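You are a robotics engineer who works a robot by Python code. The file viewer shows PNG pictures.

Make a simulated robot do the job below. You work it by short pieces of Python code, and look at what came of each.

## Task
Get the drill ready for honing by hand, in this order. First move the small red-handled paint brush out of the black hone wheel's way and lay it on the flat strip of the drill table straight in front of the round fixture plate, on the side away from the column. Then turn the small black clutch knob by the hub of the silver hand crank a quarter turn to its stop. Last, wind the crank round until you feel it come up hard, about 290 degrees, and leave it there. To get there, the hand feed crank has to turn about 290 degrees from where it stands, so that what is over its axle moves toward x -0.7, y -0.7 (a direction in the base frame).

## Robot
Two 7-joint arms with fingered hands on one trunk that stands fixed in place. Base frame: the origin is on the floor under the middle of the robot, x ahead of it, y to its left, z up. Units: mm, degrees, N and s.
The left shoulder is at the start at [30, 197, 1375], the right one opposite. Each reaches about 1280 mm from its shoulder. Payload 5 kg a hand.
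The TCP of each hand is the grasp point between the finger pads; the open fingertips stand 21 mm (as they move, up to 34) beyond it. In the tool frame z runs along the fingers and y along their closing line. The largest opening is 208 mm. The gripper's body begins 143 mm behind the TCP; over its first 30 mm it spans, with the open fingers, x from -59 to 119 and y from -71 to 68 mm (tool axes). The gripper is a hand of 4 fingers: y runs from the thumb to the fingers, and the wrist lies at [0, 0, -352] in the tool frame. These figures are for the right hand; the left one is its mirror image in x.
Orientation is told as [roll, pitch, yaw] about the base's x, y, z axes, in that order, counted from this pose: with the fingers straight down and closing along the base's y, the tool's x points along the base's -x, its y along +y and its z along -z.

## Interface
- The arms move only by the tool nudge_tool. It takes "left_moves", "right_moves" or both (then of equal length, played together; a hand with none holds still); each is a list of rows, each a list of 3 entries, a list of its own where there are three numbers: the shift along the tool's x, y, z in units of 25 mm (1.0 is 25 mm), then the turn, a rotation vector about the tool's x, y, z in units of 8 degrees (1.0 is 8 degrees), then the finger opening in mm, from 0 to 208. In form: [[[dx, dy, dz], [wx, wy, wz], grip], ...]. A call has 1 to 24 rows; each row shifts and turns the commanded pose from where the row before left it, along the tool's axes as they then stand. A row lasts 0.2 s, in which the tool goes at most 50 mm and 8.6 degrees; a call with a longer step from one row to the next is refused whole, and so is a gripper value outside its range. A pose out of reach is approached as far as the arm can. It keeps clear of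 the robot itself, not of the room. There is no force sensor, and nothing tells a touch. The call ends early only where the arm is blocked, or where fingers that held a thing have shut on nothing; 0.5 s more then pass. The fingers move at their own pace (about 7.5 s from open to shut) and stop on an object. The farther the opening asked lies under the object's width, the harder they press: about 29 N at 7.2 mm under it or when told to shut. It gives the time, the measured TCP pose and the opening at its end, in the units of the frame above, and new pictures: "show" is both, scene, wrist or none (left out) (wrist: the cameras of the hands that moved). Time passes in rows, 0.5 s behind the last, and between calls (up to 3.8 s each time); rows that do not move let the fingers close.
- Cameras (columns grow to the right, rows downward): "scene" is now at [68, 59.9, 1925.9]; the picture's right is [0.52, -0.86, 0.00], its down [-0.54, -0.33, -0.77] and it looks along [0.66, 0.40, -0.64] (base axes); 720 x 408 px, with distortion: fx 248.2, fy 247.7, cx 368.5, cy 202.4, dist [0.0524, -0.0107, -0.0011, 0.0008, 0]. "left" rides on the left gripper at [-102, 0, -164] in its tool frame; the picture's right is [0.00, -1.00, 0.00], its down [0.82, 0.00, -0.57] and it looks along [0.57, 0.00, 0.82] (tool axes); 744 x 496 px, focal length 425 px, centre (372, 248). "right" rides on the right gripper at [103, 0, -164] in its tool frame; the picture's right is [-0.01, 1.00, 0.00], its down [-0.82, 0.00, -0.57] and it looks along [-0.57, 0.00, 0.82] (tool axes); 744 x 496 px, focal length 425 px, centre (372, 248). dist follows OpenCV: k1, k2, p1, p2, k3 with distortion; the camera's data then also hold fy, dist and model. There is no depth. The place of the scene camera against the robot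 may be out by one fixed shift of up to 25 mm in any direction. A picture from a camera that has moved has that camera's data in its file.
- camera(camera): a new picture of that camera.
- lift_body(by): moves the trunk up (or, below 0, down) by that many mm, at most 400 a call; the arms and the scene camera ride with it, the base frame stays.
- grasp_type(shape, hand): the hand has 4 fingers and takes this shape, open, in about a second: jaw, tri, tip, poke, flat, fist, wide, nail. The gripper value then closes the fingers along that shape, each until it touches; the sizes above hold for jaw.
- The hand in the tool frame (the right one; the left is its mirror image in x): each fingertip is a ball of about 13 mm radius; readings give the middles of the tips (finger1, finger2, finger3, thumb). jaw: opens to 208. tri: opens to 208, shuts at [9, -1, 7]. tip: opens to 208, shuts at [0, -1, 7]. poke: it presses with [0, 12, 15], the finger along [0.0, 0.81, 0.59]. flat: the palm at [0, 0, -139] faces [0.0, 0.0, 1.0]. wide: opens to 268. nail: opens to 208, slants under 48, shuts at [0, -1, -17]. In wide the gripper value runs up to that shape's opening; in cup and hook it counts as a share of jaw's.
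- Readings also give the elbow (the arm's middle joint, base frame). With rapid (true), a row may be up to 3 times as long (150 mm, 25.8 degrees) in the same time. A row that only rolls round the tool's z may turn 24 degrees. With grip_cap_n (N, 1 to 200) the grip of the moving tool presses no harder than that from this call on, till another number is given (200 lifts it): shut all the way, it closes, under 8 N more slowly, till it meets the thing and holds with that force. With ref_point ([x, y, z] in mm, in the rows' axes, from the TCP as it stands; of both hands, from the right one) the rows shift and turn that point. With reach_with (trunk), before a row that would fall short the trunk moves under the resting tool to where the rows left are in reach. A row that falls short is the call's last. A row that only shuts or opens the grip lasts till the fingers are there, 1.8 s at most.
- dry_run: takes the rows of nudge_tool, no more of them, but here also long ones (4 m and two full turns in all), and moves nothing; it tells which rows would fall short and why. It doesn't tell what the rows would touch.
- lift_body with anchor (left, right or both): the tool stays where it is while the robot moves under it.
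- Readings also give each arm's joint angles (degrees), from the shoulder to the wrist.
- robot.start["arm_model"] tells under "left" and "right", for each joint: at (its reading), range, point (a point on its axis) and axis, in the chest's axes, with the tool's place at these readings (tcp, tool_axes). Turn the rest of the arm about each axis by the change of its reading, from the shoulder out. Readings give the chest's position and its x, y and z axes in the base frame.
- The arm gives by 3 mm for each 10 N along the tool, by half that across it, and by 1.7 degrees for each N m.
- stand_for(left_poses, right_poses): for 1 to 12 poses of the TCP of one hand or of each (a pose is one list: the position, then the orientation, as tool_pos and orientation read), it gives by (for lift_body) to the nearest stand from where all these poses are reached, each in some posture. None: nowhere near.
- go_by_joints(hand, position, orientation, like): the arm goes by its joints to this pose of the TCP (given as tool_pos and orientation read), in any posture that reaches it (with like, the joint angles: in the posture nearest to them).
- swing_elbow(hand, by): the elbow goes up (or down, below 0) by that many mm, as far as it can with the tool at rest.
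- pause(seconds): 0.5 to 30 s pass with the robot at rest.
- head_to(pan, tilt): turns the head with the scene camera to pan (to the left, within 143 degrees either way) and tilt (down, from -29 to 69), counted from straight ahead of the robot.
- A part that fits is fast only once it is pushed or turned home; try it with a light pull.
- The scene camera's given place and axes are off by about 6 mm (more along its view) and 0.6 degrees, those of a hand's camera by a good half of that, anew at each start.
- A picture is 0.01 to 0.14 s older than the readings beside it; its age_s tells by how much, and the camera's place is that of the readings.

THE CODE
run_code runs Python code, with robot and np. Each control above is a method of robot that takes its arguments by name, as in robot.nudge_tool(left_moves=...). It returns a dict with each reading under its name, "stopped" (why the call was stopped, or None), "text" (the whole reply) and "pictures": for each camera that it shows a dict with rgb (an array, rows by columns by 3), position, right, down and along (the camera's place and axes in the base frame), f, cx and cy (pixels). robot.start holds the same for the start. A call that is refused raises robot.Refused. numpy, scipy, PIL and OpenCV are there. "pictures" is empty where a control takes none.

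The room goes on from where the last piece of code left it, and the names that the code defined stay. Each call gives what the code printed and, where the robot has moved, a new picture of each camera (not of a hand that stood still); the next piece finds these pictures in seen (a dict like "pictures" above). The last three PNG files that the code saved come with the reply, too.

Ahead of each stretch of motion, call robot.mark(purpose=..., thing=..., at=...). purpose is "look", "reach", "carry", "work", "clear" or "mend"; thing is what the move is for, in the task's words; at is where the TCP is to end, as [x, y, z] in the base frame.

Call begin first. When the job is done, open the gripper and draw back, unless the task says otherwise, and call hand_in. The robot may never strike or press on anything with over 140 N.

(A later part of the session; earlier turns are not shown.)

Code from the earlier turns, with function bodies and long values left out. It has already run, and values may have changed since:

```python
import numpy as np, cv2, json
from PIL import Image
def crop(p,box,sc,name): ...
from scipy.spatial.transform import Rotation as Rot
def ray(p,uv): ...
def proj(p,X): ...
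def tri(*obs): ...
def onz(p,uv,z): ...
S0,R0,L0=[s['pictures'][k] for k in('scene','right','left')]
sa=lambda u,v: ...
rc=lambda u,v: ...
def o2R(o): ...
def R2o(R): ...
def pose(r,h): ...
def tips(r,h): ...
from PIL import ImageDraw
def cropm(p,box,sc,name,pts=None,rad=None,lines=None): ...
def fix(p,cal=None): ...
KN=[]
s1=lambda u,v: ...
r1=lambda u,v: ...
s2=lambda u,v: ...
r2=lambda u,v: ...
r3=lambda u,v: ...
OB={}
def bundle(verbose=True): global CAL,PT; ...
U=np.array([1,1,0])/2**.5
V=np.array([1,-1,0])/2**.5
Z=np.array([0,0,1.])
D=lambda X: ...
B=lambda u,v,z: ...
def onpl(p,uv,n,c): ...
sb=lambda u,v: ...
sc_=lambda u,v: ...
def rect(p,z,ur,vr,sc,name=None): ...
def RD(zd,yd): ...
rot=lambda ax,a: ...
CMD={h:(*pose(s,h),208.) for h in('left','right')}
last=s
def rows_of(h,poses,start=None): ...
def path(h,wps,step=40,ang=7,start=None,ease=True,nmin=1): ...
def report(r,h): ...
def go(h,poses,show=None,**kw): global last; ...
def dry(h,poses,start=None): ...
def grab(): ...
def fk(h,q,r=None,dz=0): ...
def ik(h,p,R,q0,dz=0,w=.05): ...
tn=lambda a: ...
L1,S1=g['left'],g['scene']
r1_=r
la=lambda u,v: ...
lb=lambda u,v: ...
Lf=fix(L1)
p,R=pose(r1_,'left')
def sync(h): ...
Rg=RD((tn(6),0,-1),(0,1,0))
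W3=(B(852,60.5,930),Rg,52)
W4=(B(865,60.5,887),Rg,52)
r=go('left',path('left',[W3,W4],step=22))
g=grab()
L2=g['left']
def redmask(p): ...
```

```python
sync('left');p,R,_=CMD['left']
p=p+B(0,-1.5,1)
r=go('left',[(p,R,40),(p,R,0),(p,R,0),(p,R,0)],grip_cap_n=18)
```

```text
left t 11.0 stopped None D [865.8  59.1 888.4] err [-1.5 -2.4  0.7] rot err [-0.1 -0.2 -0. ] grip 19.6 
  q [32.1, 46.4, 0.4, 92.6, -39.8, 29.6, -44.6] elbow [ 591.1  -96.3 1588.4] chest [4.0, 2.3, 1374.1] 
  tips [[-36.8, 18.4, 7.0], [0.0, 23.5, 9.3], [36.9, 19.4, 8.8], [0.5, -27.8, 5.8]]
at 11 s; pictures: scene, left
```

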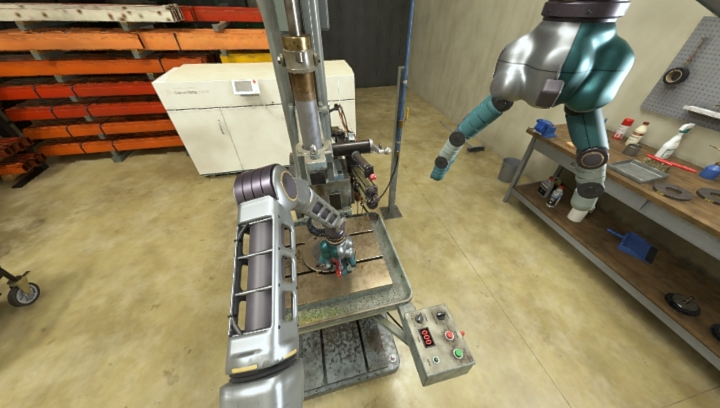

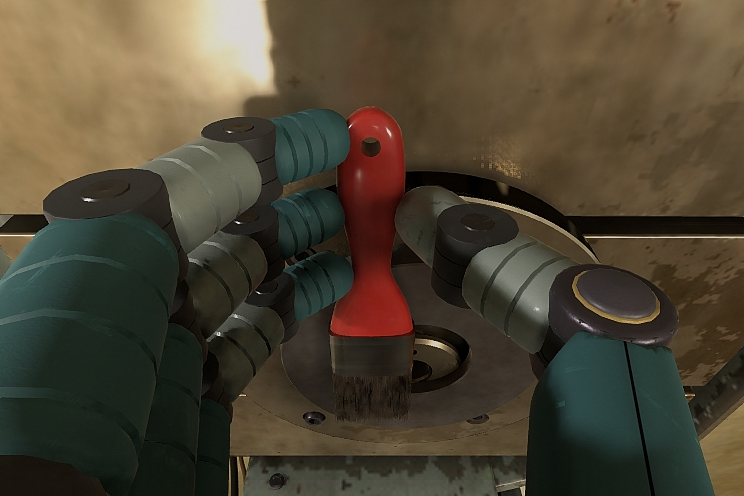

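```python
L3=grab()['left'];r3_=r
sync('left');pg,Rg,_=CMD['left']
robot.mark(purpose='carry',thing='red-handled paint brush',at=B(799,88,838).tolist())
r=go('left',path('left',[(pg+B(-3,0,14),Rg,0),(pg+B(-22,3,28),Rg,0)],step=10))
```

```text
left t 12.5 stopped None D [843.3  64.8 917.1] err [-0.5  2.7  0.7] rot err [ 0.   0.1 -0. ] grip 18.8 
  q [30.1, 42.4, -0.5, 97.5, -40.2, 29.1, -42.5] elbow [ 573.7  -96.  1618.7] chest [4.4, 3.4, 1373.0] 
  tips [[-36.8, 18.4, 7.0], [0.0, 23.5, 9.3], [36.6, 20.0, 8.2], [0.3, -28.0, 6.1]]
at 12 s; pictures: scene, left
```

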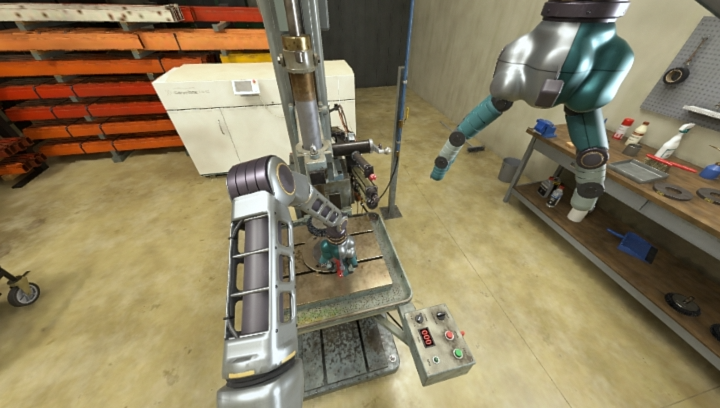

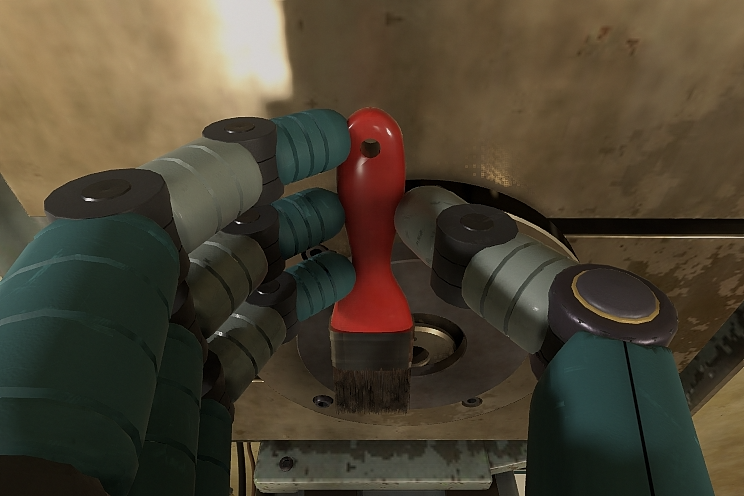

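```python
L4=grab()['left']
sync('left')
Rp=rot(Z,90)@Rg
r=go('left',path('left',[(B(803,78,918),rot(Z,45)@Rg,0),(B(798,86,908),rot(Z,83)@Rg,0),(B(798,88,862),Rp,0)],step=16,ang=6))
```

```text
left t 16.8 stopped None D [797.7  86.2 861.7] err [-0.3 -1.8 -0.3] rot err [0.1 0.  0. ] grip 19.2 
  q [11.2, 52.5, -22.8, 93.3, -12.1, 30.4, 31.4] elbow [ 562.5   35.3 1587.1] chest [4.7, 3.1, 1373.1] 
  tips [[-36.9, 18.1, 7.4], [0.0, 23.5, 9.3], [36.6, 20.0, 8.2], [-0.3, -27.7, 6.4]]
at 17 s; pictures: scene, left
```

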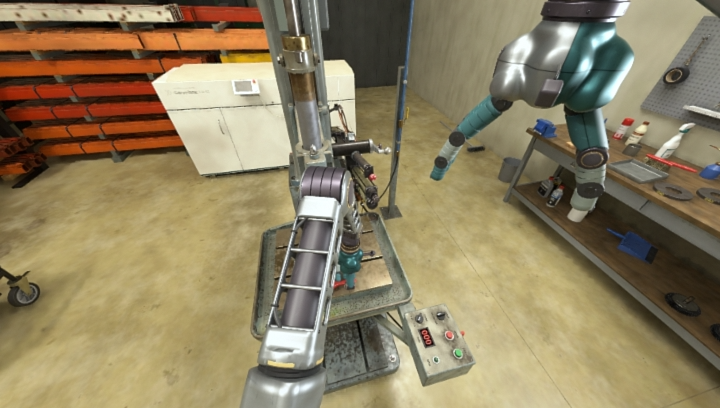

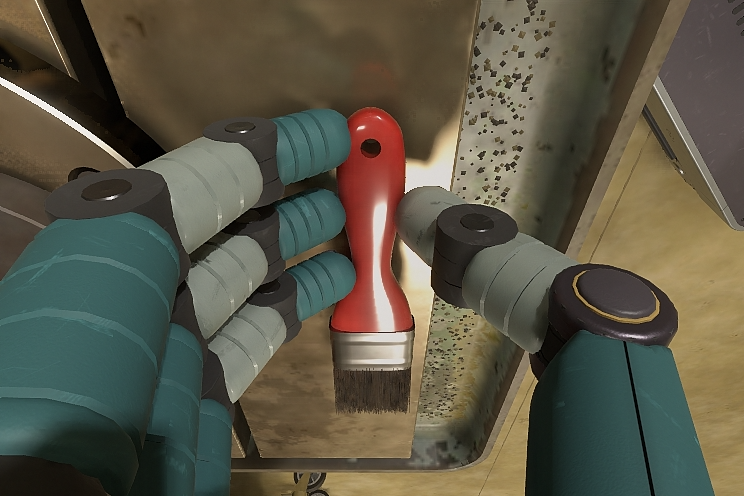

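```python
L5=grab()['left'];r5_=r
Lf=fix(L5)
for z in (812,817,822):
    print(z,'edge',[D(onz(Lf,uv,z)) for uv in [(476,0),(452,185),(411,458)]],'slot front',[D(onz(Lf,uv,z)) for uv in [(85,0),(127,113),(258,457)]])
    print('  L1 edge',D(onz(fix(L1),(372,28),z)),'slot',D(onz(fix(L1),(620,207.5),z)),'L2 slot',D(onz(fix(L2),(660,217),z)))
print(D(onz(Lf,(0,78),853)),D(onz(Lf,(128,163),853)))
p,R=pose(r,'left')
for n,uv,x in [('DIP',(238,126),-51),('PIP',(105,188),-52),('tIP',(476,222),-15),('tMP',(612,290),-19)]:
    X=onpl(Lf,uv,R[:,0],p@R[:,0]+x);print(n,R.T@(X-p),D(X))
print([D(t) for t in tips(r,'left')])
```

```text
812 edge [array([754.2, 165.5, 812. ]), array([752.5,  74.4, 812. ]), array([ 751.8, -285.9,  812. ])] slot front [array([917.5, 164.8, 812. ]), array([918.4, 115.8, 812. ]), array([ 922.4, -282.6,  812. ])]
  L1 edge [755.4  53.  812. ] slot [ 919.4 -194.9  812. ] L2 slot [ 918.6 -133.7  812. ]
817 edge [array([755.3, 166.5, 817. ]), array([753.6,  77.6, 817. ]), array([ 753. , -273.7,  817. ])] slot front [array([914.6, 165.8, 817. ]), array([915.5, 118. , 817. ]), array([ 919.3, -270.5,  817. ])]
  L1 edge [754.1  53.  817. ] slot [ 915.7 -191.2  817. ] L2 slot [ 914.8 -129.4  817. ]
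822 edge [array([756.4, 167.5, 822. ]), array([754.7,  80.8, 822. ]), array([ 754.1, -261.6,  822. ])] slot front [array([911.6, 166.8, 822. ]), array([912.5, 120.2, 822. ]), array([ 916.2, -258.4,  822. ])]
  L1 edge [752.8  53.  822. ] slot [ 912.  -187.6  822. ] L2 slot [ 911. -125.  822.]
[936.1 147.2 853. ] [902.  111.6 853. ]
DIP [-51.   46.7 -18.9] [844.4 138.9 875. ]
PIP [-52.   67.5 -67.8] [865.2 145.2 923.5]
tIP [-15.  -40.4 -23.6] [757.3 103.7 883.5]
tMP [-19.  -71.  -68.4] [726.7 112.5 927.7]
[array([815.8, 122.1, 850.4]), array([821.2,  85.2, 852.5]), array([817.7,  48.9, 857.5]), array([770. ,  85.8, 855.3])]
at 17 s; pictures: none, as the robot has not moved
```

```python
sync('left');p,R,_=CMD['left']
q=p+B(2.5,1,-18)
r=go('left',[(p+B(1.5,.5,-8),R,0),(p+B(2.5,1,-14),R,0),(p+B(2.5,1,-17),R,0),(q,R,0)])
robot.mark(purpose='clear',thing='red-handled paint brush',at=B(770,110,930).tolist())
r=go('left',[(q,R,42)])
```

```text
left t 18.0 stopped None D [800.8  87.3 845.9] err [0.6 0.1 2.2] rot err [-0.6  0.3  0.2] grip 19.5 
  q [12.2, 53.9, -22.3, 92.5, -11.8, 29.0, 31.1] elbow [ 571.6   33.6 1574.9] chest [4.8, 2.3, 1374.1] 
  tips [[-37.2, 17.1, 6.6], [0.3, 21.9, 7.5], [36.6, 20.0, 8.2], [-0.3, -27.7, 6.4]]
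left t 19.5 stopped None D [799.1  89.2 846.1] err [-1.1  2.   2.4] rot err [-0.6  0.3 -0.1] grip 45.1 
  q [12.1, 54.0, -22.3, 92.5, -11.8, 29.1, 31.0] elbow [ 570.    32.5 1574. ] chest [4.7, 1.9, 1374.1] 
  tips [[-37.0, 37.2, 7.1], [-0.1, 34.1, 7.7], [37.2, 33.9, 8.1], [0.4, -36.6, 4.5]]
at 19 s; pictures: scene, left
```

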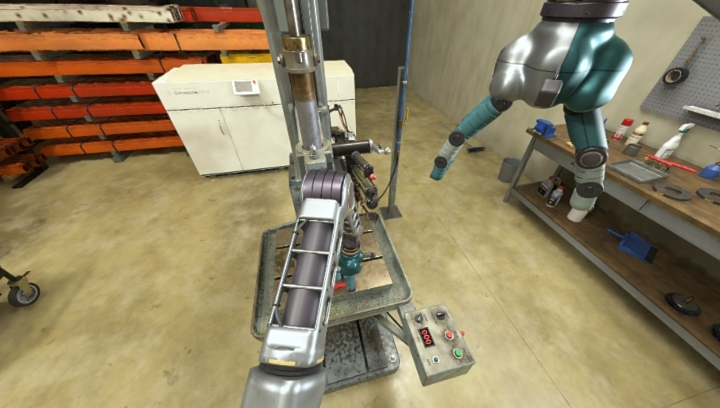

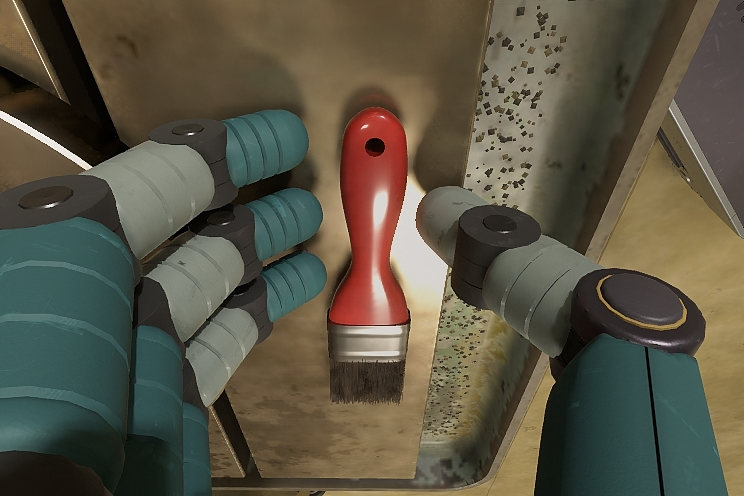

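```python
L6=grab()['left']
print([D(onz(fix(L6),uv,830)) for uv in [(375,108),(330,402),(403,403)]])
sync('left');p,R,_=CMD['left']
def RH(pitch,yaw=0,roll=0):
    # pitch: below horizontal; yaw: to the left of +u; roll about tool z; base: fingers up, camera on the right
    R=RD((1,0,0),(0,0,1))
    return rot(Z,yaw)@rot(V,-pitch)@R@rot([0,0,1],roll)
WP=[(B(792,92,885),R,45),(B(778,120,935),RH(78),45),(B(790,250,1020),RH(45),45),(B(820,400,1180),RH(15),45),(B(860,410,1370),RH(5),45)]
print(dry('left',WP));P=path('left',WP,step=42,ang=7);print(len(P))
q=np.array(last['left_joint angles'])
for Wk in P[::2]+[P[-1]]:
    q,e=ik('left',Wk[0],Wk[1],q);f_=fk('left',q)[2];print(q,round(e,1),D(Wk[0]),D(f_[5]),D(f_[3]))
```

```text
[array([796.9, 136.5, 830. ]), array([829.7, -93.4, 830. ]), array([774.1, -94.7, 830. ])]
every row is in reach
left fingertips at the last pose, as now bent (base frame): [[938.0, 301.0, 1399.0], [912.0, 327.0, 1396.0], [887.0, 354.0, 1396.0], [905.0, 321.0, 1325.0]]
18
[ 11.4  52.3 -22.4  93.3 -11.9  30.3  31. ] 0.0 [795.3  90.2 868.7] [ 793.4  124.5 1219.1] [ 564.8   33.7 1588.4]
[  1.   44.3 -29.5 108.2 -12.9  14.6  35.8] 0.0 [778.4 115.5 929.7] [ 714.3  119.9 1275.8] [ 511.3   43.6 1663. ]
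[  3.   39.7 -16.5 116.7 -99.3  20.3 123.4] 0.5 [780.5 163.7 968.7] [ 633.9  164.  1288.9] [ 501.5   18.7 1686.7]
[  -0.8   42.5  -10.6  119.5 -118.2   38.4  147.3] 0.1 [ 787.   225.1 1002.6] [ 565.3  225.1 1276.2] [ 492.6   53.7 1678.9]
[  -7.7   46.8   -9.8  117.6 -119.5   52.3  153.8] 0.0 [ 795.   288.8 1049.7] [ 518.3  288.7 1267.5] [ 469.6  106.3 1669. ]
[ -14.2   51.1  -10.   111.4 -116.9   62.7  153.3] 0.0 [ 806.5  360.9 1111.1] [ 491.5  360.8 1268.5] [ 440.5  154.  1657.7]
[ -18.6   53.6  -11.8  107.2 -117.8   71.5  153.4] 0.0 [ 820.1  400.1 1180.7] [ 480.   400.  1271.6] [ 417.1  181.2 1652.5]
[ -20.6   49.3  -13.   106.5 -118.    72.8  149.3] 0.0 [ 836.1  406.7 1258.5] [ 489.9  406.6 1322.9] [ 404.6  161.4 1682.7]
[ -22.4   44.4  -14.4  105.1 -118.7   73.3  144.1] 0.0 [ 854.9  409.9 1346.7] [ 504.8  409.8 1384.1] [ 392.6  134.6 1713.6]
[ -22.8   43.1  -14.7  104.6 -119.    73.3  142.7] 0.0 [ 860.  410. 1370.] [ 509.2  409.9 1400.7] [ 389.8  127.1 1721. ]
at 19 s; pictures: scene
```

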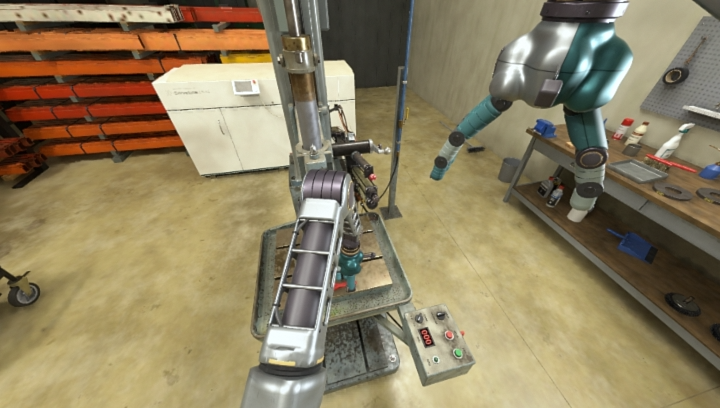

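```python
q0=np.array(last['left_joint angles'])
qa,e=ik('left',B(785,92,905),R,q0)
qb,e=ik('left',B(860,410,1370),RH(5),np.array([-22,43,-14,104,61,-73,-37.]));print(qa,qb,e)
for t in np.linspace(0,1,11):
    q=qa+(qb-qa)*t;a,b,f_=fk('left',q);print(q,D(a),np.round(D(b[:,2]),2).tolist(),D(f_[5]),D(f_[3]))
```

```text
[  9.1  48.4 -23.2  96.3 -12.3  31.6  31.6] [-22.4  43.  -14.2 104.5  60.8 -73.6 -37.5] 0.00041112213511430347
[  9.1  48.4 -23.2  96.3 -12.3  31.6  31.6] [785.  92. 905.] [0.01, -0.1, -1.0] [ 783.2  126.4 1255.4] [ 549.    28.4 1619.3]
[  6.   47.9 -22.3  97.1  -5.   21.1  24.7] [813.4 189.  921.5] [0.14, 0.07, -0.99] [ 765.   163.4 1269.4] [ 536.3   42.9 1630. ]
[  2.8  47.3 -21.4  97.9   2.3  10.6  17.8] [840.6 275.8 953.7] [0.27, 0.22, -0.94] [ 744.4  198.8 1283.6] [ 522.7   56.4 1640.6]
[ -0.3  46.8 -20.5  98.8   9.6   0.1  10.9] [865.3 348.9 998.4] [0.41, 0.33, -0.85] [ 721.6  232.6 1298.1] [ 508.4   68.9 1651.1]
[ -3.5  46.3 -19.6  99.6  17.  -10.4   4. ] [ 886.3  405.6 1051.8] [0.54, 0.4, -0.74] [ 696.6  264.5 1312.8] [ 493.3   80.4 1661.6]
[ -6.6  45.7 -18.7 100.4  24.3 -21.   -2.9] [ 902.1  444.7 1110. ] [0.66, 0.43, -0.62] [ 669.6  294.4 1327.5] [ 477.6   90.8 1671.9]
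[ -9.8  45.2 -17.8 101.2  31.6 -31.5  -9.8] [ 911.3  466.3 1169.2] [0.77, 0.41, -0.49] [ 640.7  322.2 1342.4] [ 461.3  100.1 1682. ]
[-12.9  44.6 -16.9 102.1  38.9 -42.  -16.8] [ 912.8  471.3 1226.5] [0.86, 0.35, -0.37] [ 610.1  347.7 1357.2] [ 444.4  108.3 1692. ]
[-16.1  44.1 -16.  102.9  46.2 -52.5 -23.7] [ 905.3  461.8 1279.7] [0.93, 0.26, -0.26] [ 577.9  370.9 1371.9] [ 427.2  115.3 1701.8]
[-19.2  43.6 -15.1 103.7  53.5 -63.  -30.6] [ 887.9  440.3 1327.6] [0.98, 0.14, -0.17] [ 544.2  391.7 1386.5] [ 409.5  121.1 1711.3]
[-22.4  43.  -14.2 104.5  60.8 -73.6 -37.5] [ 860.  410. 1370.] [1.0, 0.0, -0.09] [ 509.2  410.  1400.8] [ 391.6  125.8 1720.7]
at 19 s; pictures: none, as the robot has not moved
```

```python
WP=[(B(795,90,878),R,45)]
for t in np.linspace(0,1,11):
    a,b,f_=fk('left',qa+(qb-qa)*t)
    sh=np.interp(t,[0,.1,.7,1],[-8,-45,-55,0])
    WP.append((a+B(sh,0,np.interp(t,[0,.1,1],[0,15,0])),Rot.from_matrix(b).as_matrix(),45))
WP[-1]=(B(860,410,1370),RH(5),45)
P=path('left',WP,step=40,ang=7);print(len(P),dry('left',P[:24]))
robot.mark(purpose='reach',thing='black clutch knob',at=WP[-1][0].tolist())
r=go('left',P)
```

```text
21 every row is in reach
left fingertips at the last pose, as now bent (base frame): [[938.0, 300.0, 1398.0], [912.0, 327.0, 1396.0], [887.0, 354.0, 1396.0], [905.0, 321.0, 1325.0]]
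left t 25.5 stopped None D [ 864.2  412.7 1362.2] err [ 4.2  2.7 -7.8] rot err [ 0.5 -0.6  0.2] grip 44.8 
  q [-6.1, 42.6, 7.3, 104.1, 54.2, -83.3, -44.7] elbow [ 459.3   82.2 1694.9] chest [5.8, 1.5, 1372.5] 
  tips [[-36.7, 35.1, 8.0], [0.2, 34.8, 9.6], [38.2, 35.3, 9.0], [-1.0, -37.7, 4.5]]
at 25 s; pictures: scene, left
```

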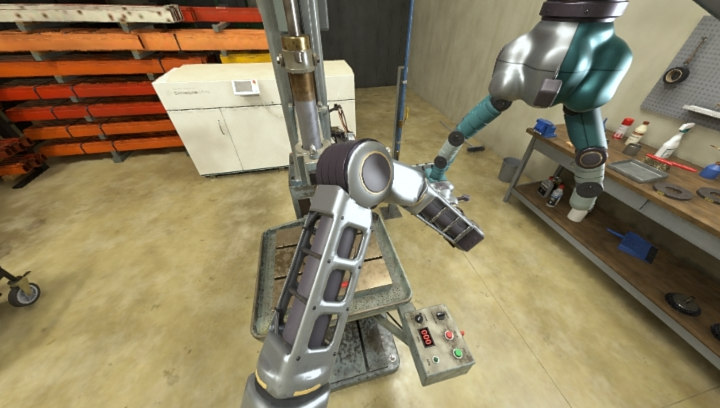

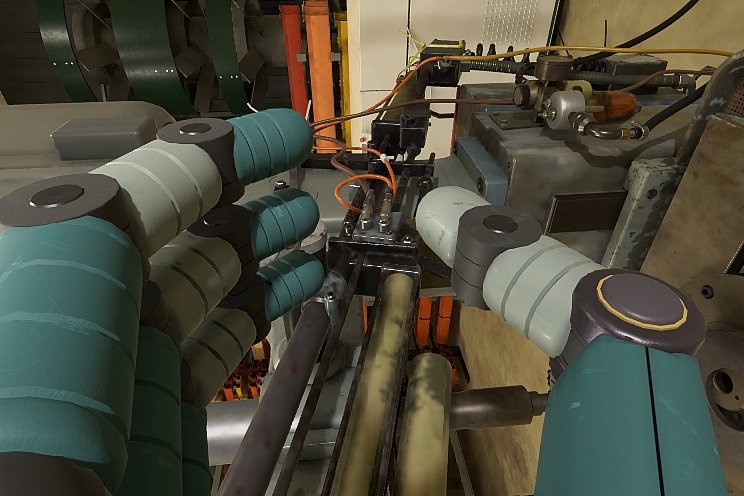

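```python
L7=grab()['left'];r7_=r
r=robot.grasp_type(shape='tip',hand='left');last=r;CMD['left']=(*CMD['left'][:2],208.);report(r,'left')
```

```text
left t 26.4 stopped None D [ 864.   412.6 1362. ] err [ 4.   2.6 -8. ] rot err [ 0.6 -0.4  0.1] grip 197.1 
  q [-6.2, 42.8, 7.1, 104.0, 54.1, -83.5, -44.6] elbow [ 458.8   84.5 1693.7] chest [5.6, 1.5, 1372.5] 
  tips [[-36.3, 160.1, -16.6], [0.1, 115.6, 9.6], [36.9, 161.5, -16.6], [0.2, -115.1, 6.2]]
at 26 s; pictures: scene, left
```

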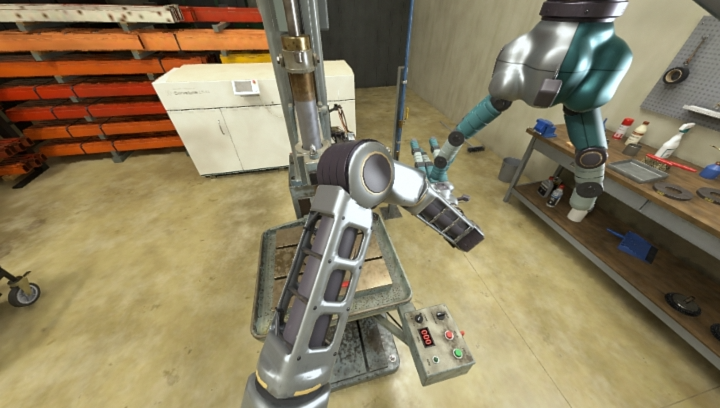

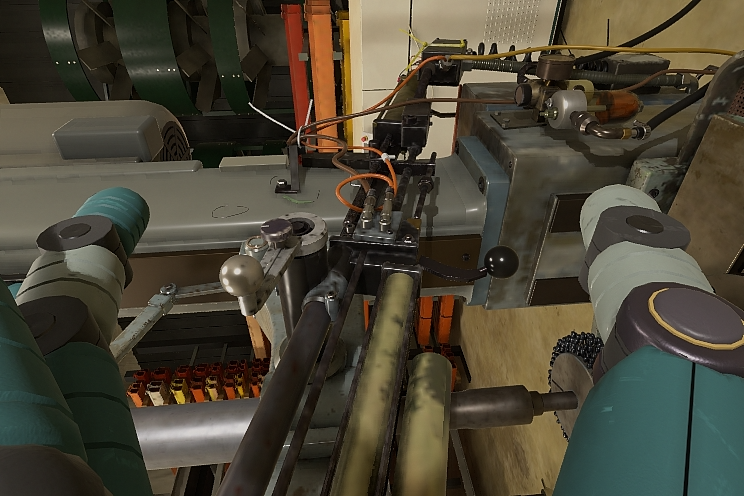

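```python
L8=grab()['left'];r8_=r
crop(L8,(205,195,345,335),8,'a.png')
Image.fromarray(np.asarray(L8['rgb']).astype(np.uint8)).crop((120,120,560,496)).rotate(-90,expand=True).resize((1128,1320),Image.BICUBIC).save('b.png')
crop(S0,(360,130,400,162),28,'c.png')
for n,a,b in [('ball',(778,305),(241.5,275.5)),('knob',(703,262),(276,229)),('hub',(620,258),(299,234)),('lever base',(468,362),(322,303))]:
    X,e=tri((fix(S0),sb(*a)),(fix(L8),b));print(n,D(X),e)
```

```text
ball [ 960.7  313.8 1451.1] [2.1, 2.1]
knob [1037.7  305.  1433.1] [2.3, 2.3]
hub [1073.4  276.5 1418.5] [4.6, 4.6]
lever base [1043.7  202.7 1396.7] [0.1, 0.1]
at 26 s; pictures: a.png, b.png, c.png
```

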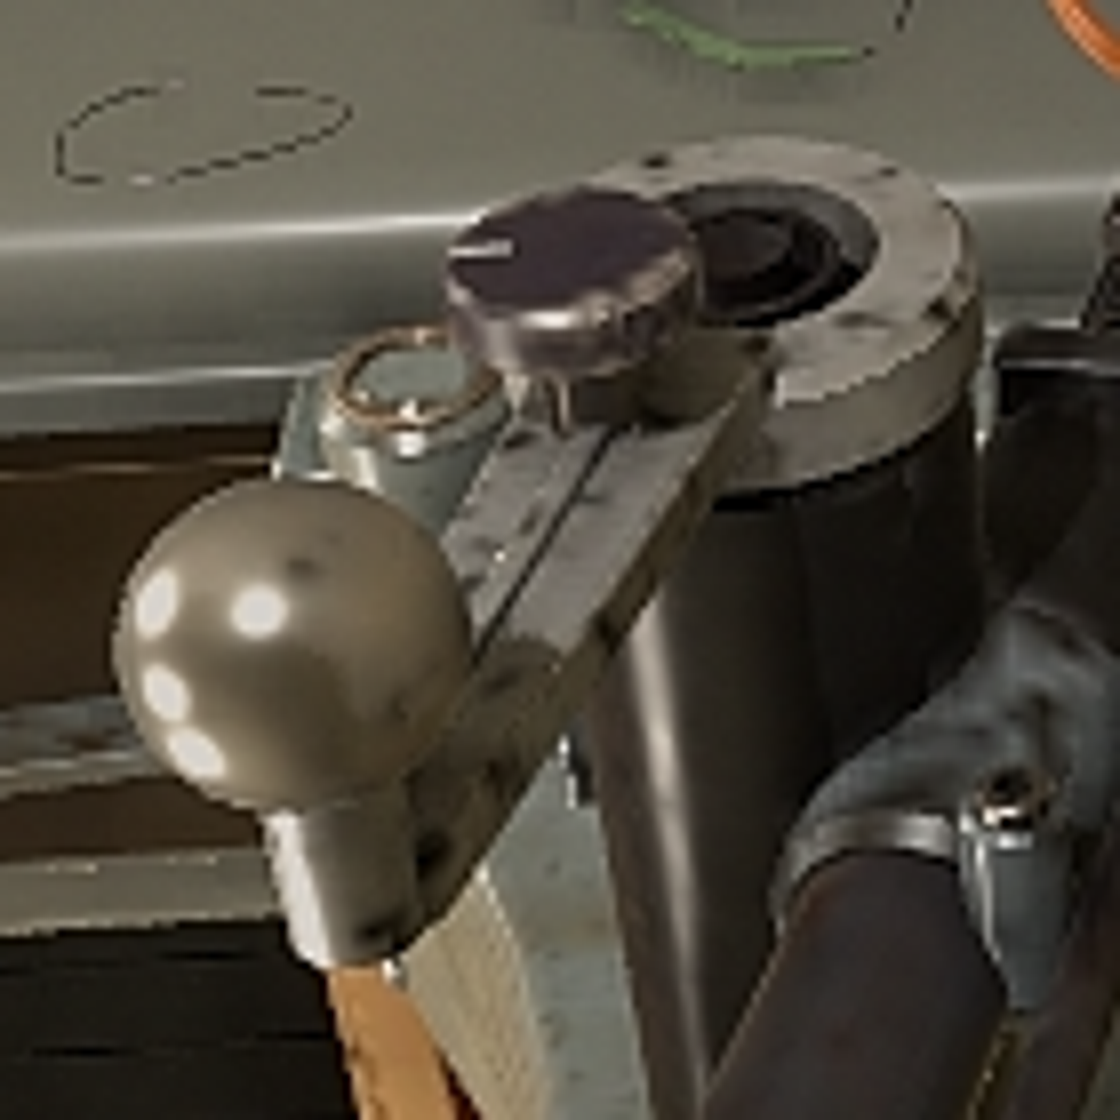

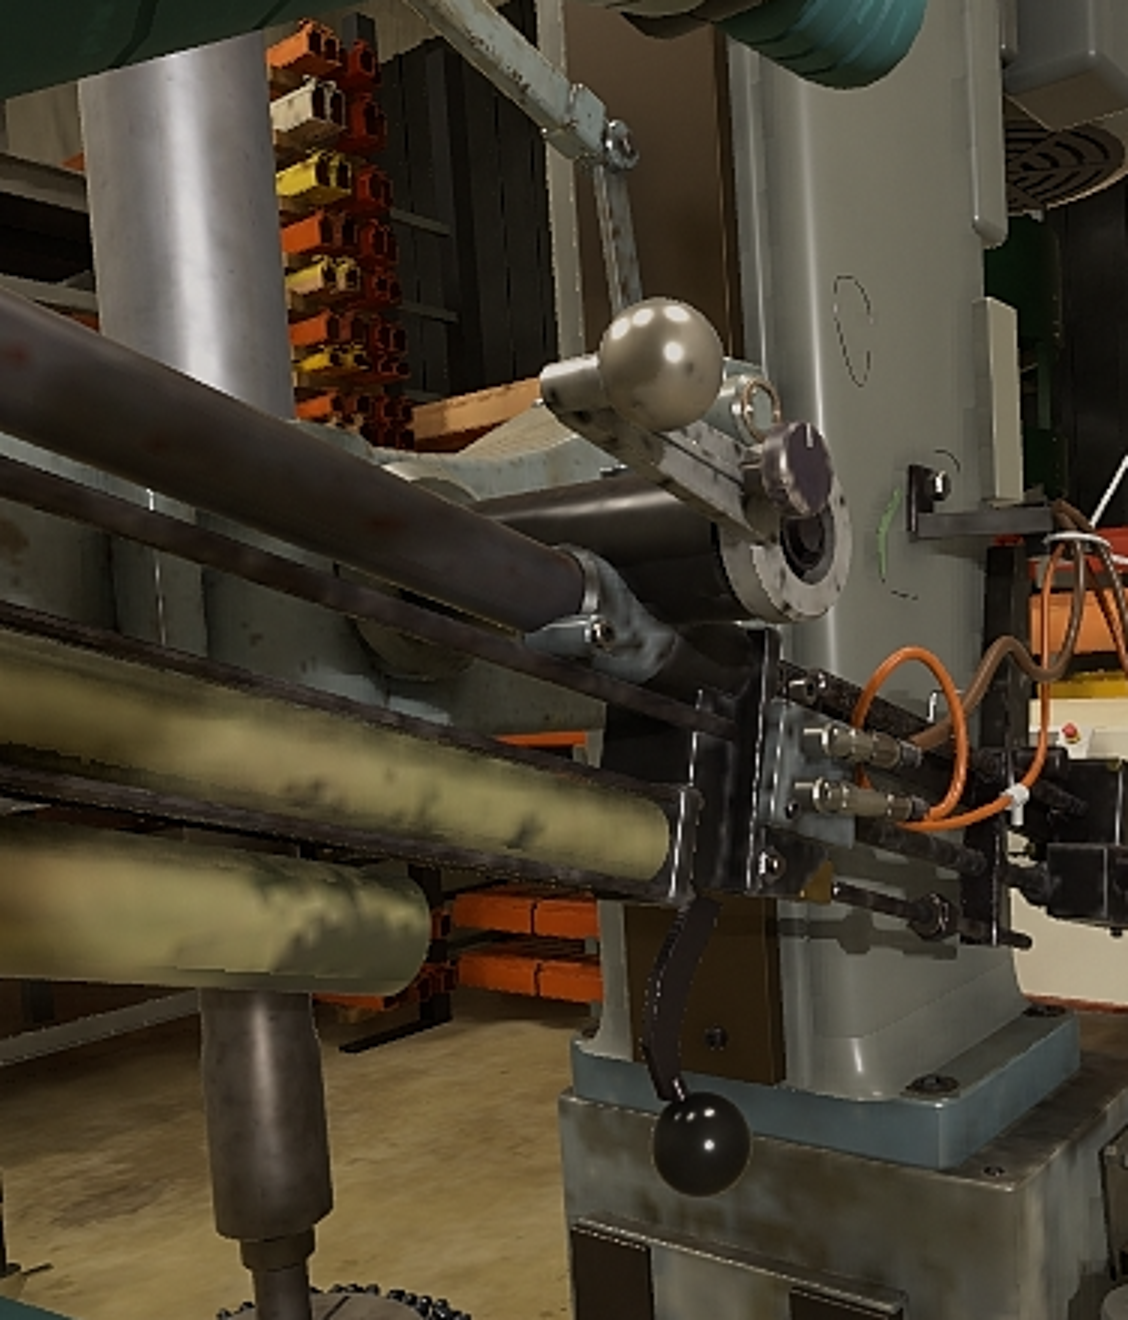

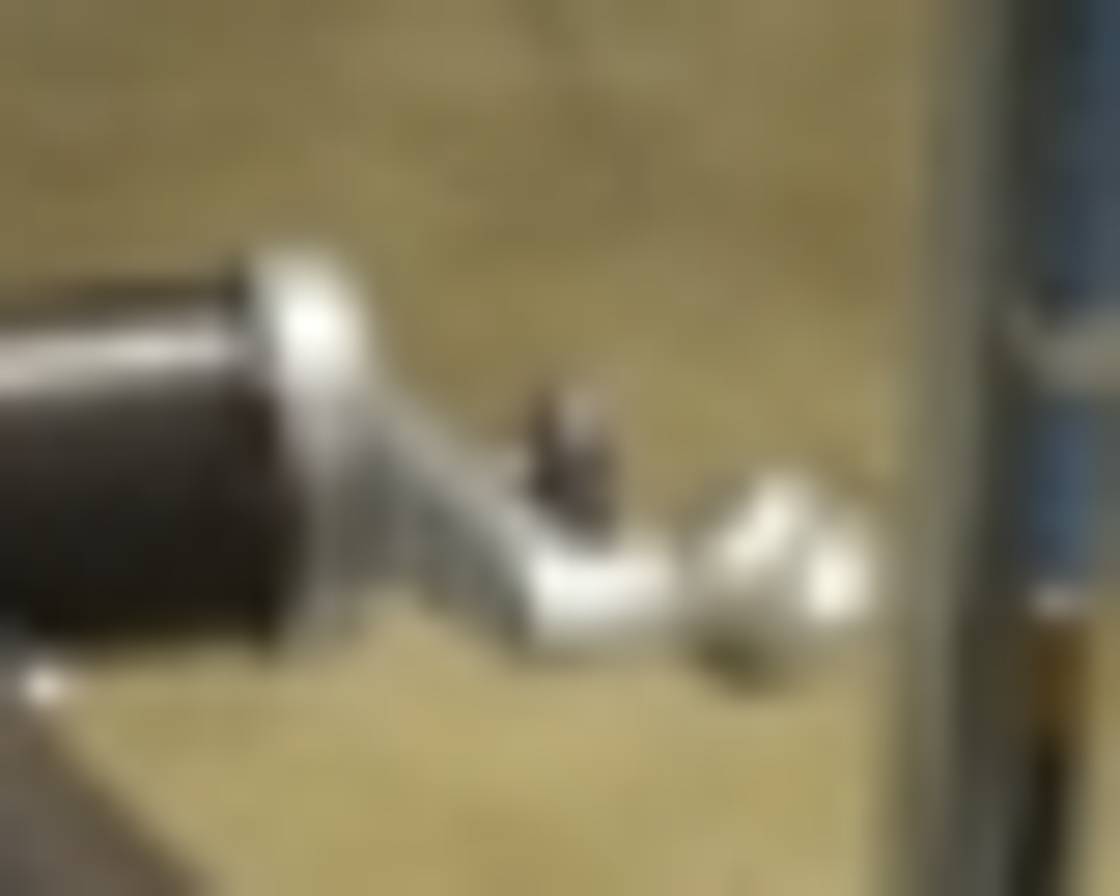

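```python
def RK(phi,psi): return rot(V,-phi)@rot(Z,psi)@RD((1,0,0),(0,0,1))
print(D(RK(30,0)[:,2]))
sync('left')
K=B(1038,303,1433)
W=(B(1018,362,1428),RK(-10,24),62)
P=path('left',[(B(950,395,1398),RK(-3,13),62),W],step=12,ang=3)
print(len(P),dry('left',[W,(K,RK(-10,24),62),(K,RK(15,24),62),(K,RK(42,24),62)]))
robot.mark(purpose='reach',thing='black clutch knob',at=K.tolist())
r=go('left',P)
```

```text
[ 0.9 -0.  -0.5]
15 every row is in reach
left fingertips at the last pose, as now bent (base frame): [[1054.0, 567.0, 1557.0], [1005.0, 582.0, 1515.0], [991.0, 599.0, 1577.0], [895.0, 469.0, 1342.0]]
left t 30.1 stopped None D [1018.4  363.  1428.7] err [0.4 1.  0.7] rot err [-0.   0.1  0.1] grip 62.8 
  q [-4.4, 59.9, -0.8, 65.3, 57.4, -91.6, -53.8] elbow [ 493.3  162.7 1576.5] chest [5.3, 1.5, 1372.9] 
  tips [[-36.4, 160.7, -16.2], [-0.1, 43.1, 7.3], [37.7, 163.9, -19.8], [0.6, -47.1, 5.4]]
at 30 s; pictures: scene, left
```

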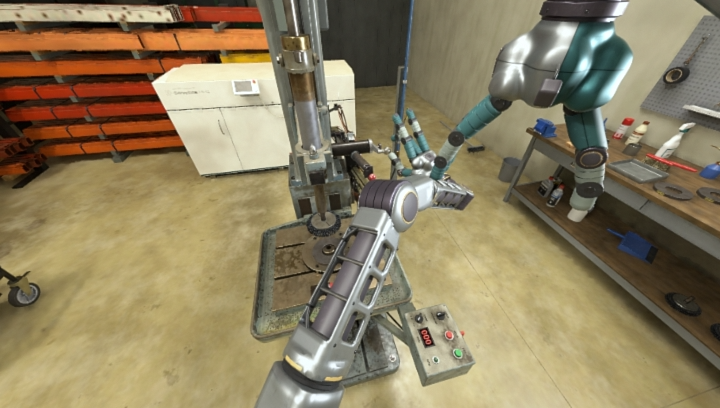

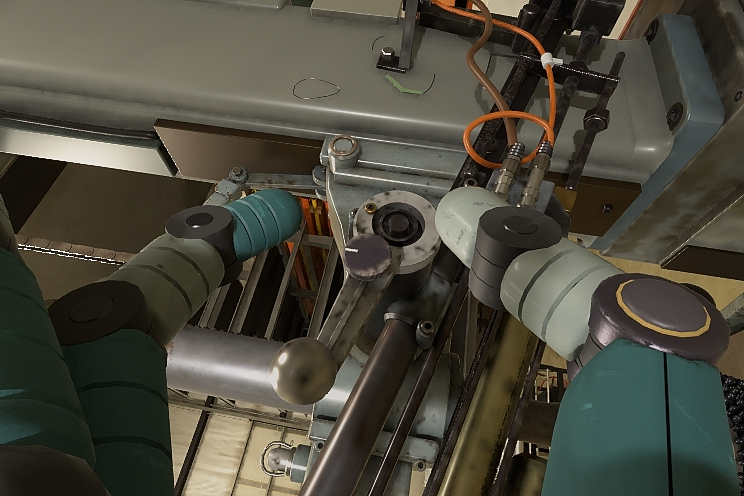

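```python
g=grab();L9,S9=g['left'],g['scene'];r9_=r
def cropg(p,box,sc,name,gam=.7):
    a=(255*(np.asarray(p['rgb'])/255.)**gam).astype(np.uint8);crop({'rgb':a},box,sc,name)
cropg(L9,(325,180,450,305),9,'a.png')
cropg(L9,(255,290,380,415),9,'b.png')
crop(S9,(320,100,450,200),9,'c.png')
```

```text
at 30 s; pictures: a.png, b.png, c.png
```

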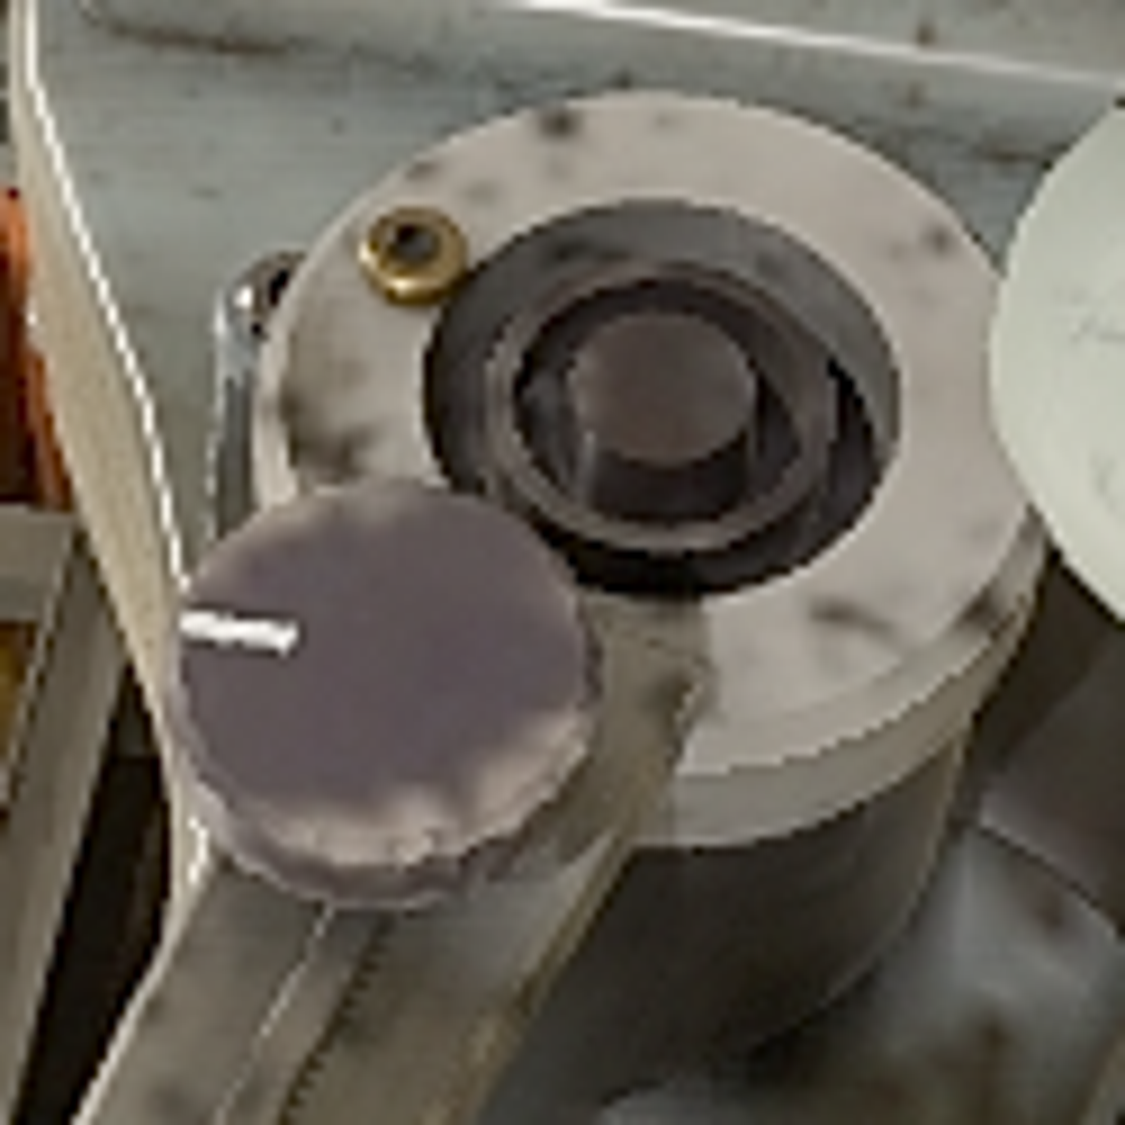

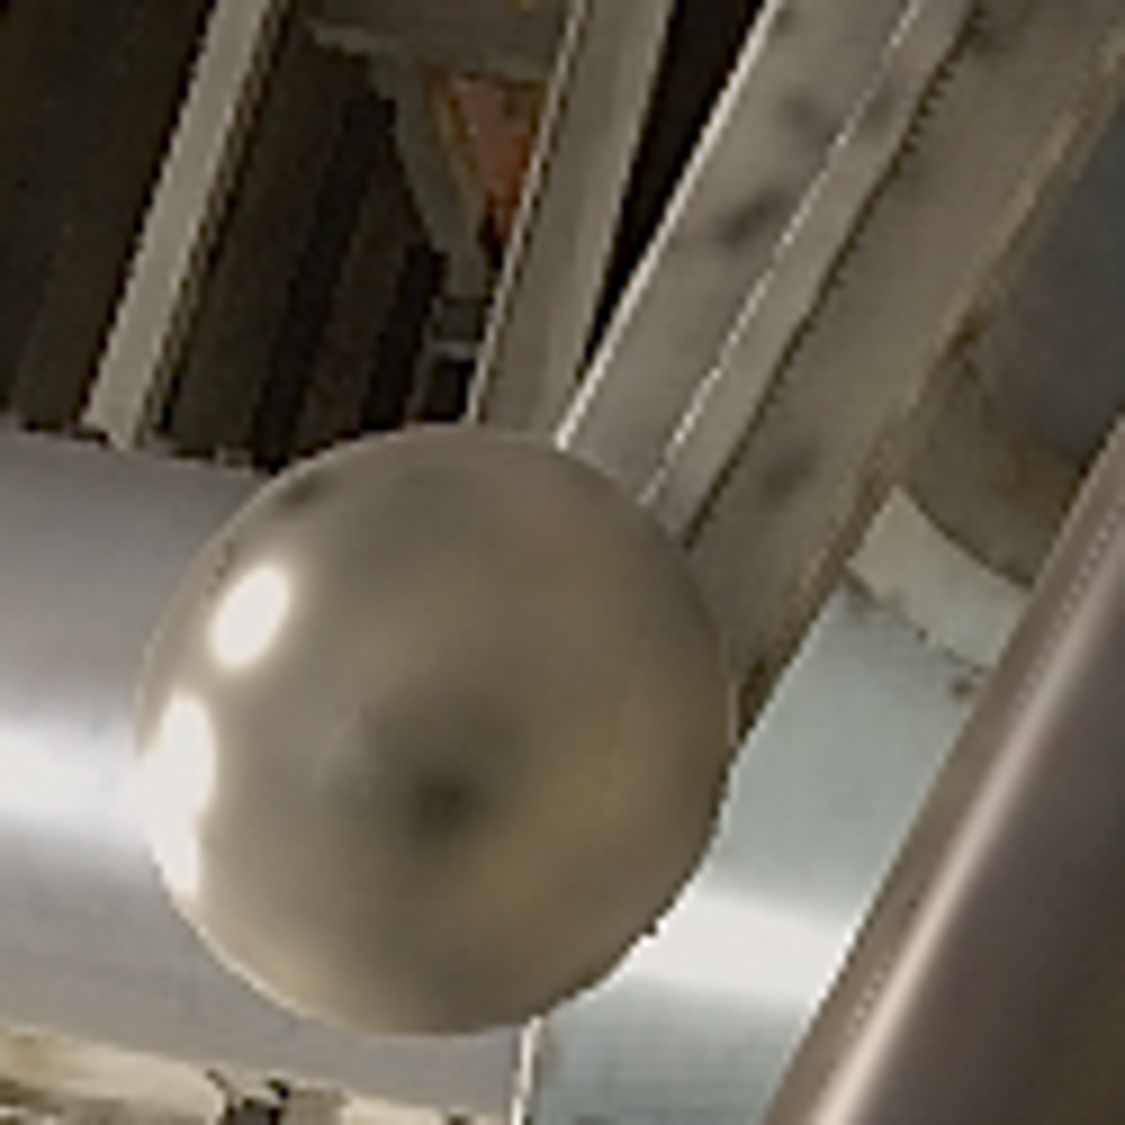

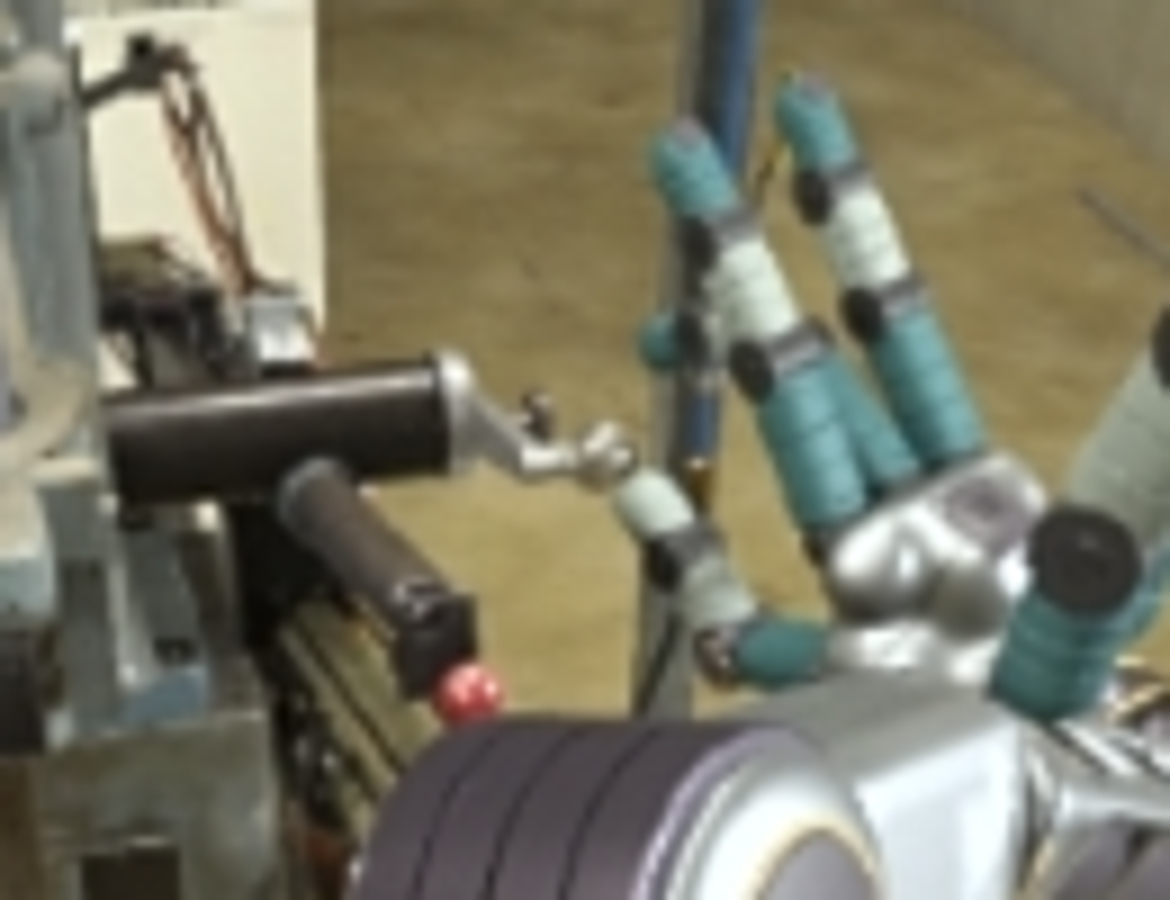

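```python
e8=lambda u,v:(205+u/8,195+v/8);e9=lambda u,v:(325+u/9,180+v/9);f9=lambda u,v:(255+u/9,290+v/9);g9=lambda u,v:(320+u/9,100+v/9)
N={'knob':((570,253),e9(385,670)),'mi':((512,245),e9(295,637)),'mo':((450,252),e9(182,625)),'h1':((657,160),e9(558,122)),'h2':((886,171),e9(937,240)),'h3':((852,320),e9(838,612)),'hub':((755,253),e9(662,399)),'ball':((293,648),f9(436,730)),'ring':((412,378),(343.5,146)),'bolt':((1005,790),(427,328))}
for n,(a,b) in N.items():
    X,e=tri((fix(L8),e8(*a)),(fix(L9),b));print(n,D(X),e);OB[n]=[(L8,e8(*a)),(L9,b)]
OB['ball'].append((S0,(360+782/28,130+580/28)));OB['knob'].append((S0,(360+600/28,130+462/28)))
OB['nut']=[(L8,(282,183)),(L9,(387,52))];OB['tie']=[(L8,(385,157.5)),(L9,(547,59))]
for X,uv in zip(tips(r9_,'left'),[(806,105),(667,342),(684,157),(645,500)]): KN.append((S9,X,g9(*uv),.7))
bundle(False)
for n in N: print(n,D(PT[n]),[np.round(proj(fix(p),PT[n])[0]-uv,1).tolist() for p,uv in OB[n]])
Lf=fix(L9)
print('ball r',596/18/424.6*((PT['ball']-Lf['position'])@Lf['along']),360/16/424.6*((PT['ball']-fix(L8)['position'])@L8['along'])*.955,'knob r',425/18/424.6*((PT['knob']-Lf['position'])@Lf['along']))
def rectv(p,v,ur,zr,sc,name=None,gam=.7,grid=10):
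    us=np.arange(ur[0],ur[1],1/sc);zs=np.arange(zr[1],zr[0],-1/sc)
    uu,zz=np.meshgrid(us,zs);X=uu[...,None]*U+zz[...,None]*Z+v*V
    q=proj(p,X.reshape(-1,3)).reshape(*uu.shape,2).astype(np.float32)-.5
    im=cv2.remap((255*(np.asarray(p['rgb'])/255.)**gam).astype(np.uint8),q[...,0],q[...,1],cv2.INTER_CUBIC)
    im=Image.fromarray(im);d=ImageDraw.Draw(im)
    for u in range(int(np.ceil(ur[0]/grid)*grid),ur[1],grid):
        for z in range(int(np.ceil(zr[0]/grid)*grid),zr[1],grid):
            x,y=(u-ur[0])*sc,(zr[1]-z)*sc;d.line([x-2,y,x+2,y],fill=(0,255,255));d.line([x,y-2,x,y+2],fill=(0,255,255));d.text((x,0),str(u),fill=(0,255,255));d.text((0,y),str(z),fill=(0,255,255))
    if name: im.save(name)
    return im
rectv(Lf,D(PT['knob'])[1],(990,1110),(1380,1480),8,'a.png');rectv(Lf,D(PT['hub'])[1],(1020,1140),(1370,1470),8,'b.png');rectv(fix(L8),D(PT['hub'])[1],(1020,1140),(1370,1470),8,'c.png')
```

```text
knob [1032.6  308.9 1431.6] [1.6, 1.6]
mi [1033.4  310.  1437.8] [1.4, 1.4]
mo [1033.2  309.7 1444.9] [1.6, 1.6]
h1 [1101.   280.2 1429.7] [1.7, 1.7]
h2 [1094.9  280.  1398.9] [1.5, 1.5]
h3 [1060.   279.5 1402.8] [1.4, 1.4]
hub [1076.6  279.7 1416.8] [2.8, 2.8]
ball [ 960.6  311.8 1451. ] [1.4, 1.4]
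ring [1294.   118.4 1510.6] [1.3, 1.3]
bolt [1024.   231.7 1387.4] [1.5, 1.5]
cal [0.57, -0.95, 0.54, -0.07, 0.41, -0.13, 0.32, -3.27, -1.49, -0.24, -0.06, -0.19, 4.89, 1.15, -4.91, -0.23, -0.43, 0.11, 9.22, -0.61, 4.78] zT,zP [823.5 859.2] rms 0.6033044385468006
knob [1032.4  308.7 1430.9] [[-0.4, 0.1], [0.1, -0.1], [-0.0, 0.8]]
mi [1033.1  309.9 1437. ] [[-0.1, 0.0], [0.1, 0.0]]
mo [1032.9  309.6 1444.4] [[-0.5, 0.0], [0.3, 0.0]]
h1 [1101.4  279.9 1429.6] [[-0.4, 0.1], [0.3, -0.0]]
h2 [1094.8  280.2 1398.2] [[-0.2, 0.0], [0.1, -0.0]]
h3 [1059.6  279.6 1401.8] [[-0.1, 0.0], [0.0, -0.0]]
hub [1076.1  280.1 1417.1] [[-2.3, 0.2], [0.7, -0.0]]
ball [ 958.8  312.2 1449.9] [[-0.5, -0.2], [0.2, 0.1], [-0.4, 0.4]]
ring [1296.7  116.  1514.1] [[-0.0, 0.0], [0.0, 0.0]]
bolt [1023.   231.5 1386.3] [[-0.3, 0.1], [0.2, -0.0]]
ball r 16.50002230371394 16.427417243831368 knob r 13.894032573756917
at 30 s; pictures: a.png, b.png, c.png
```

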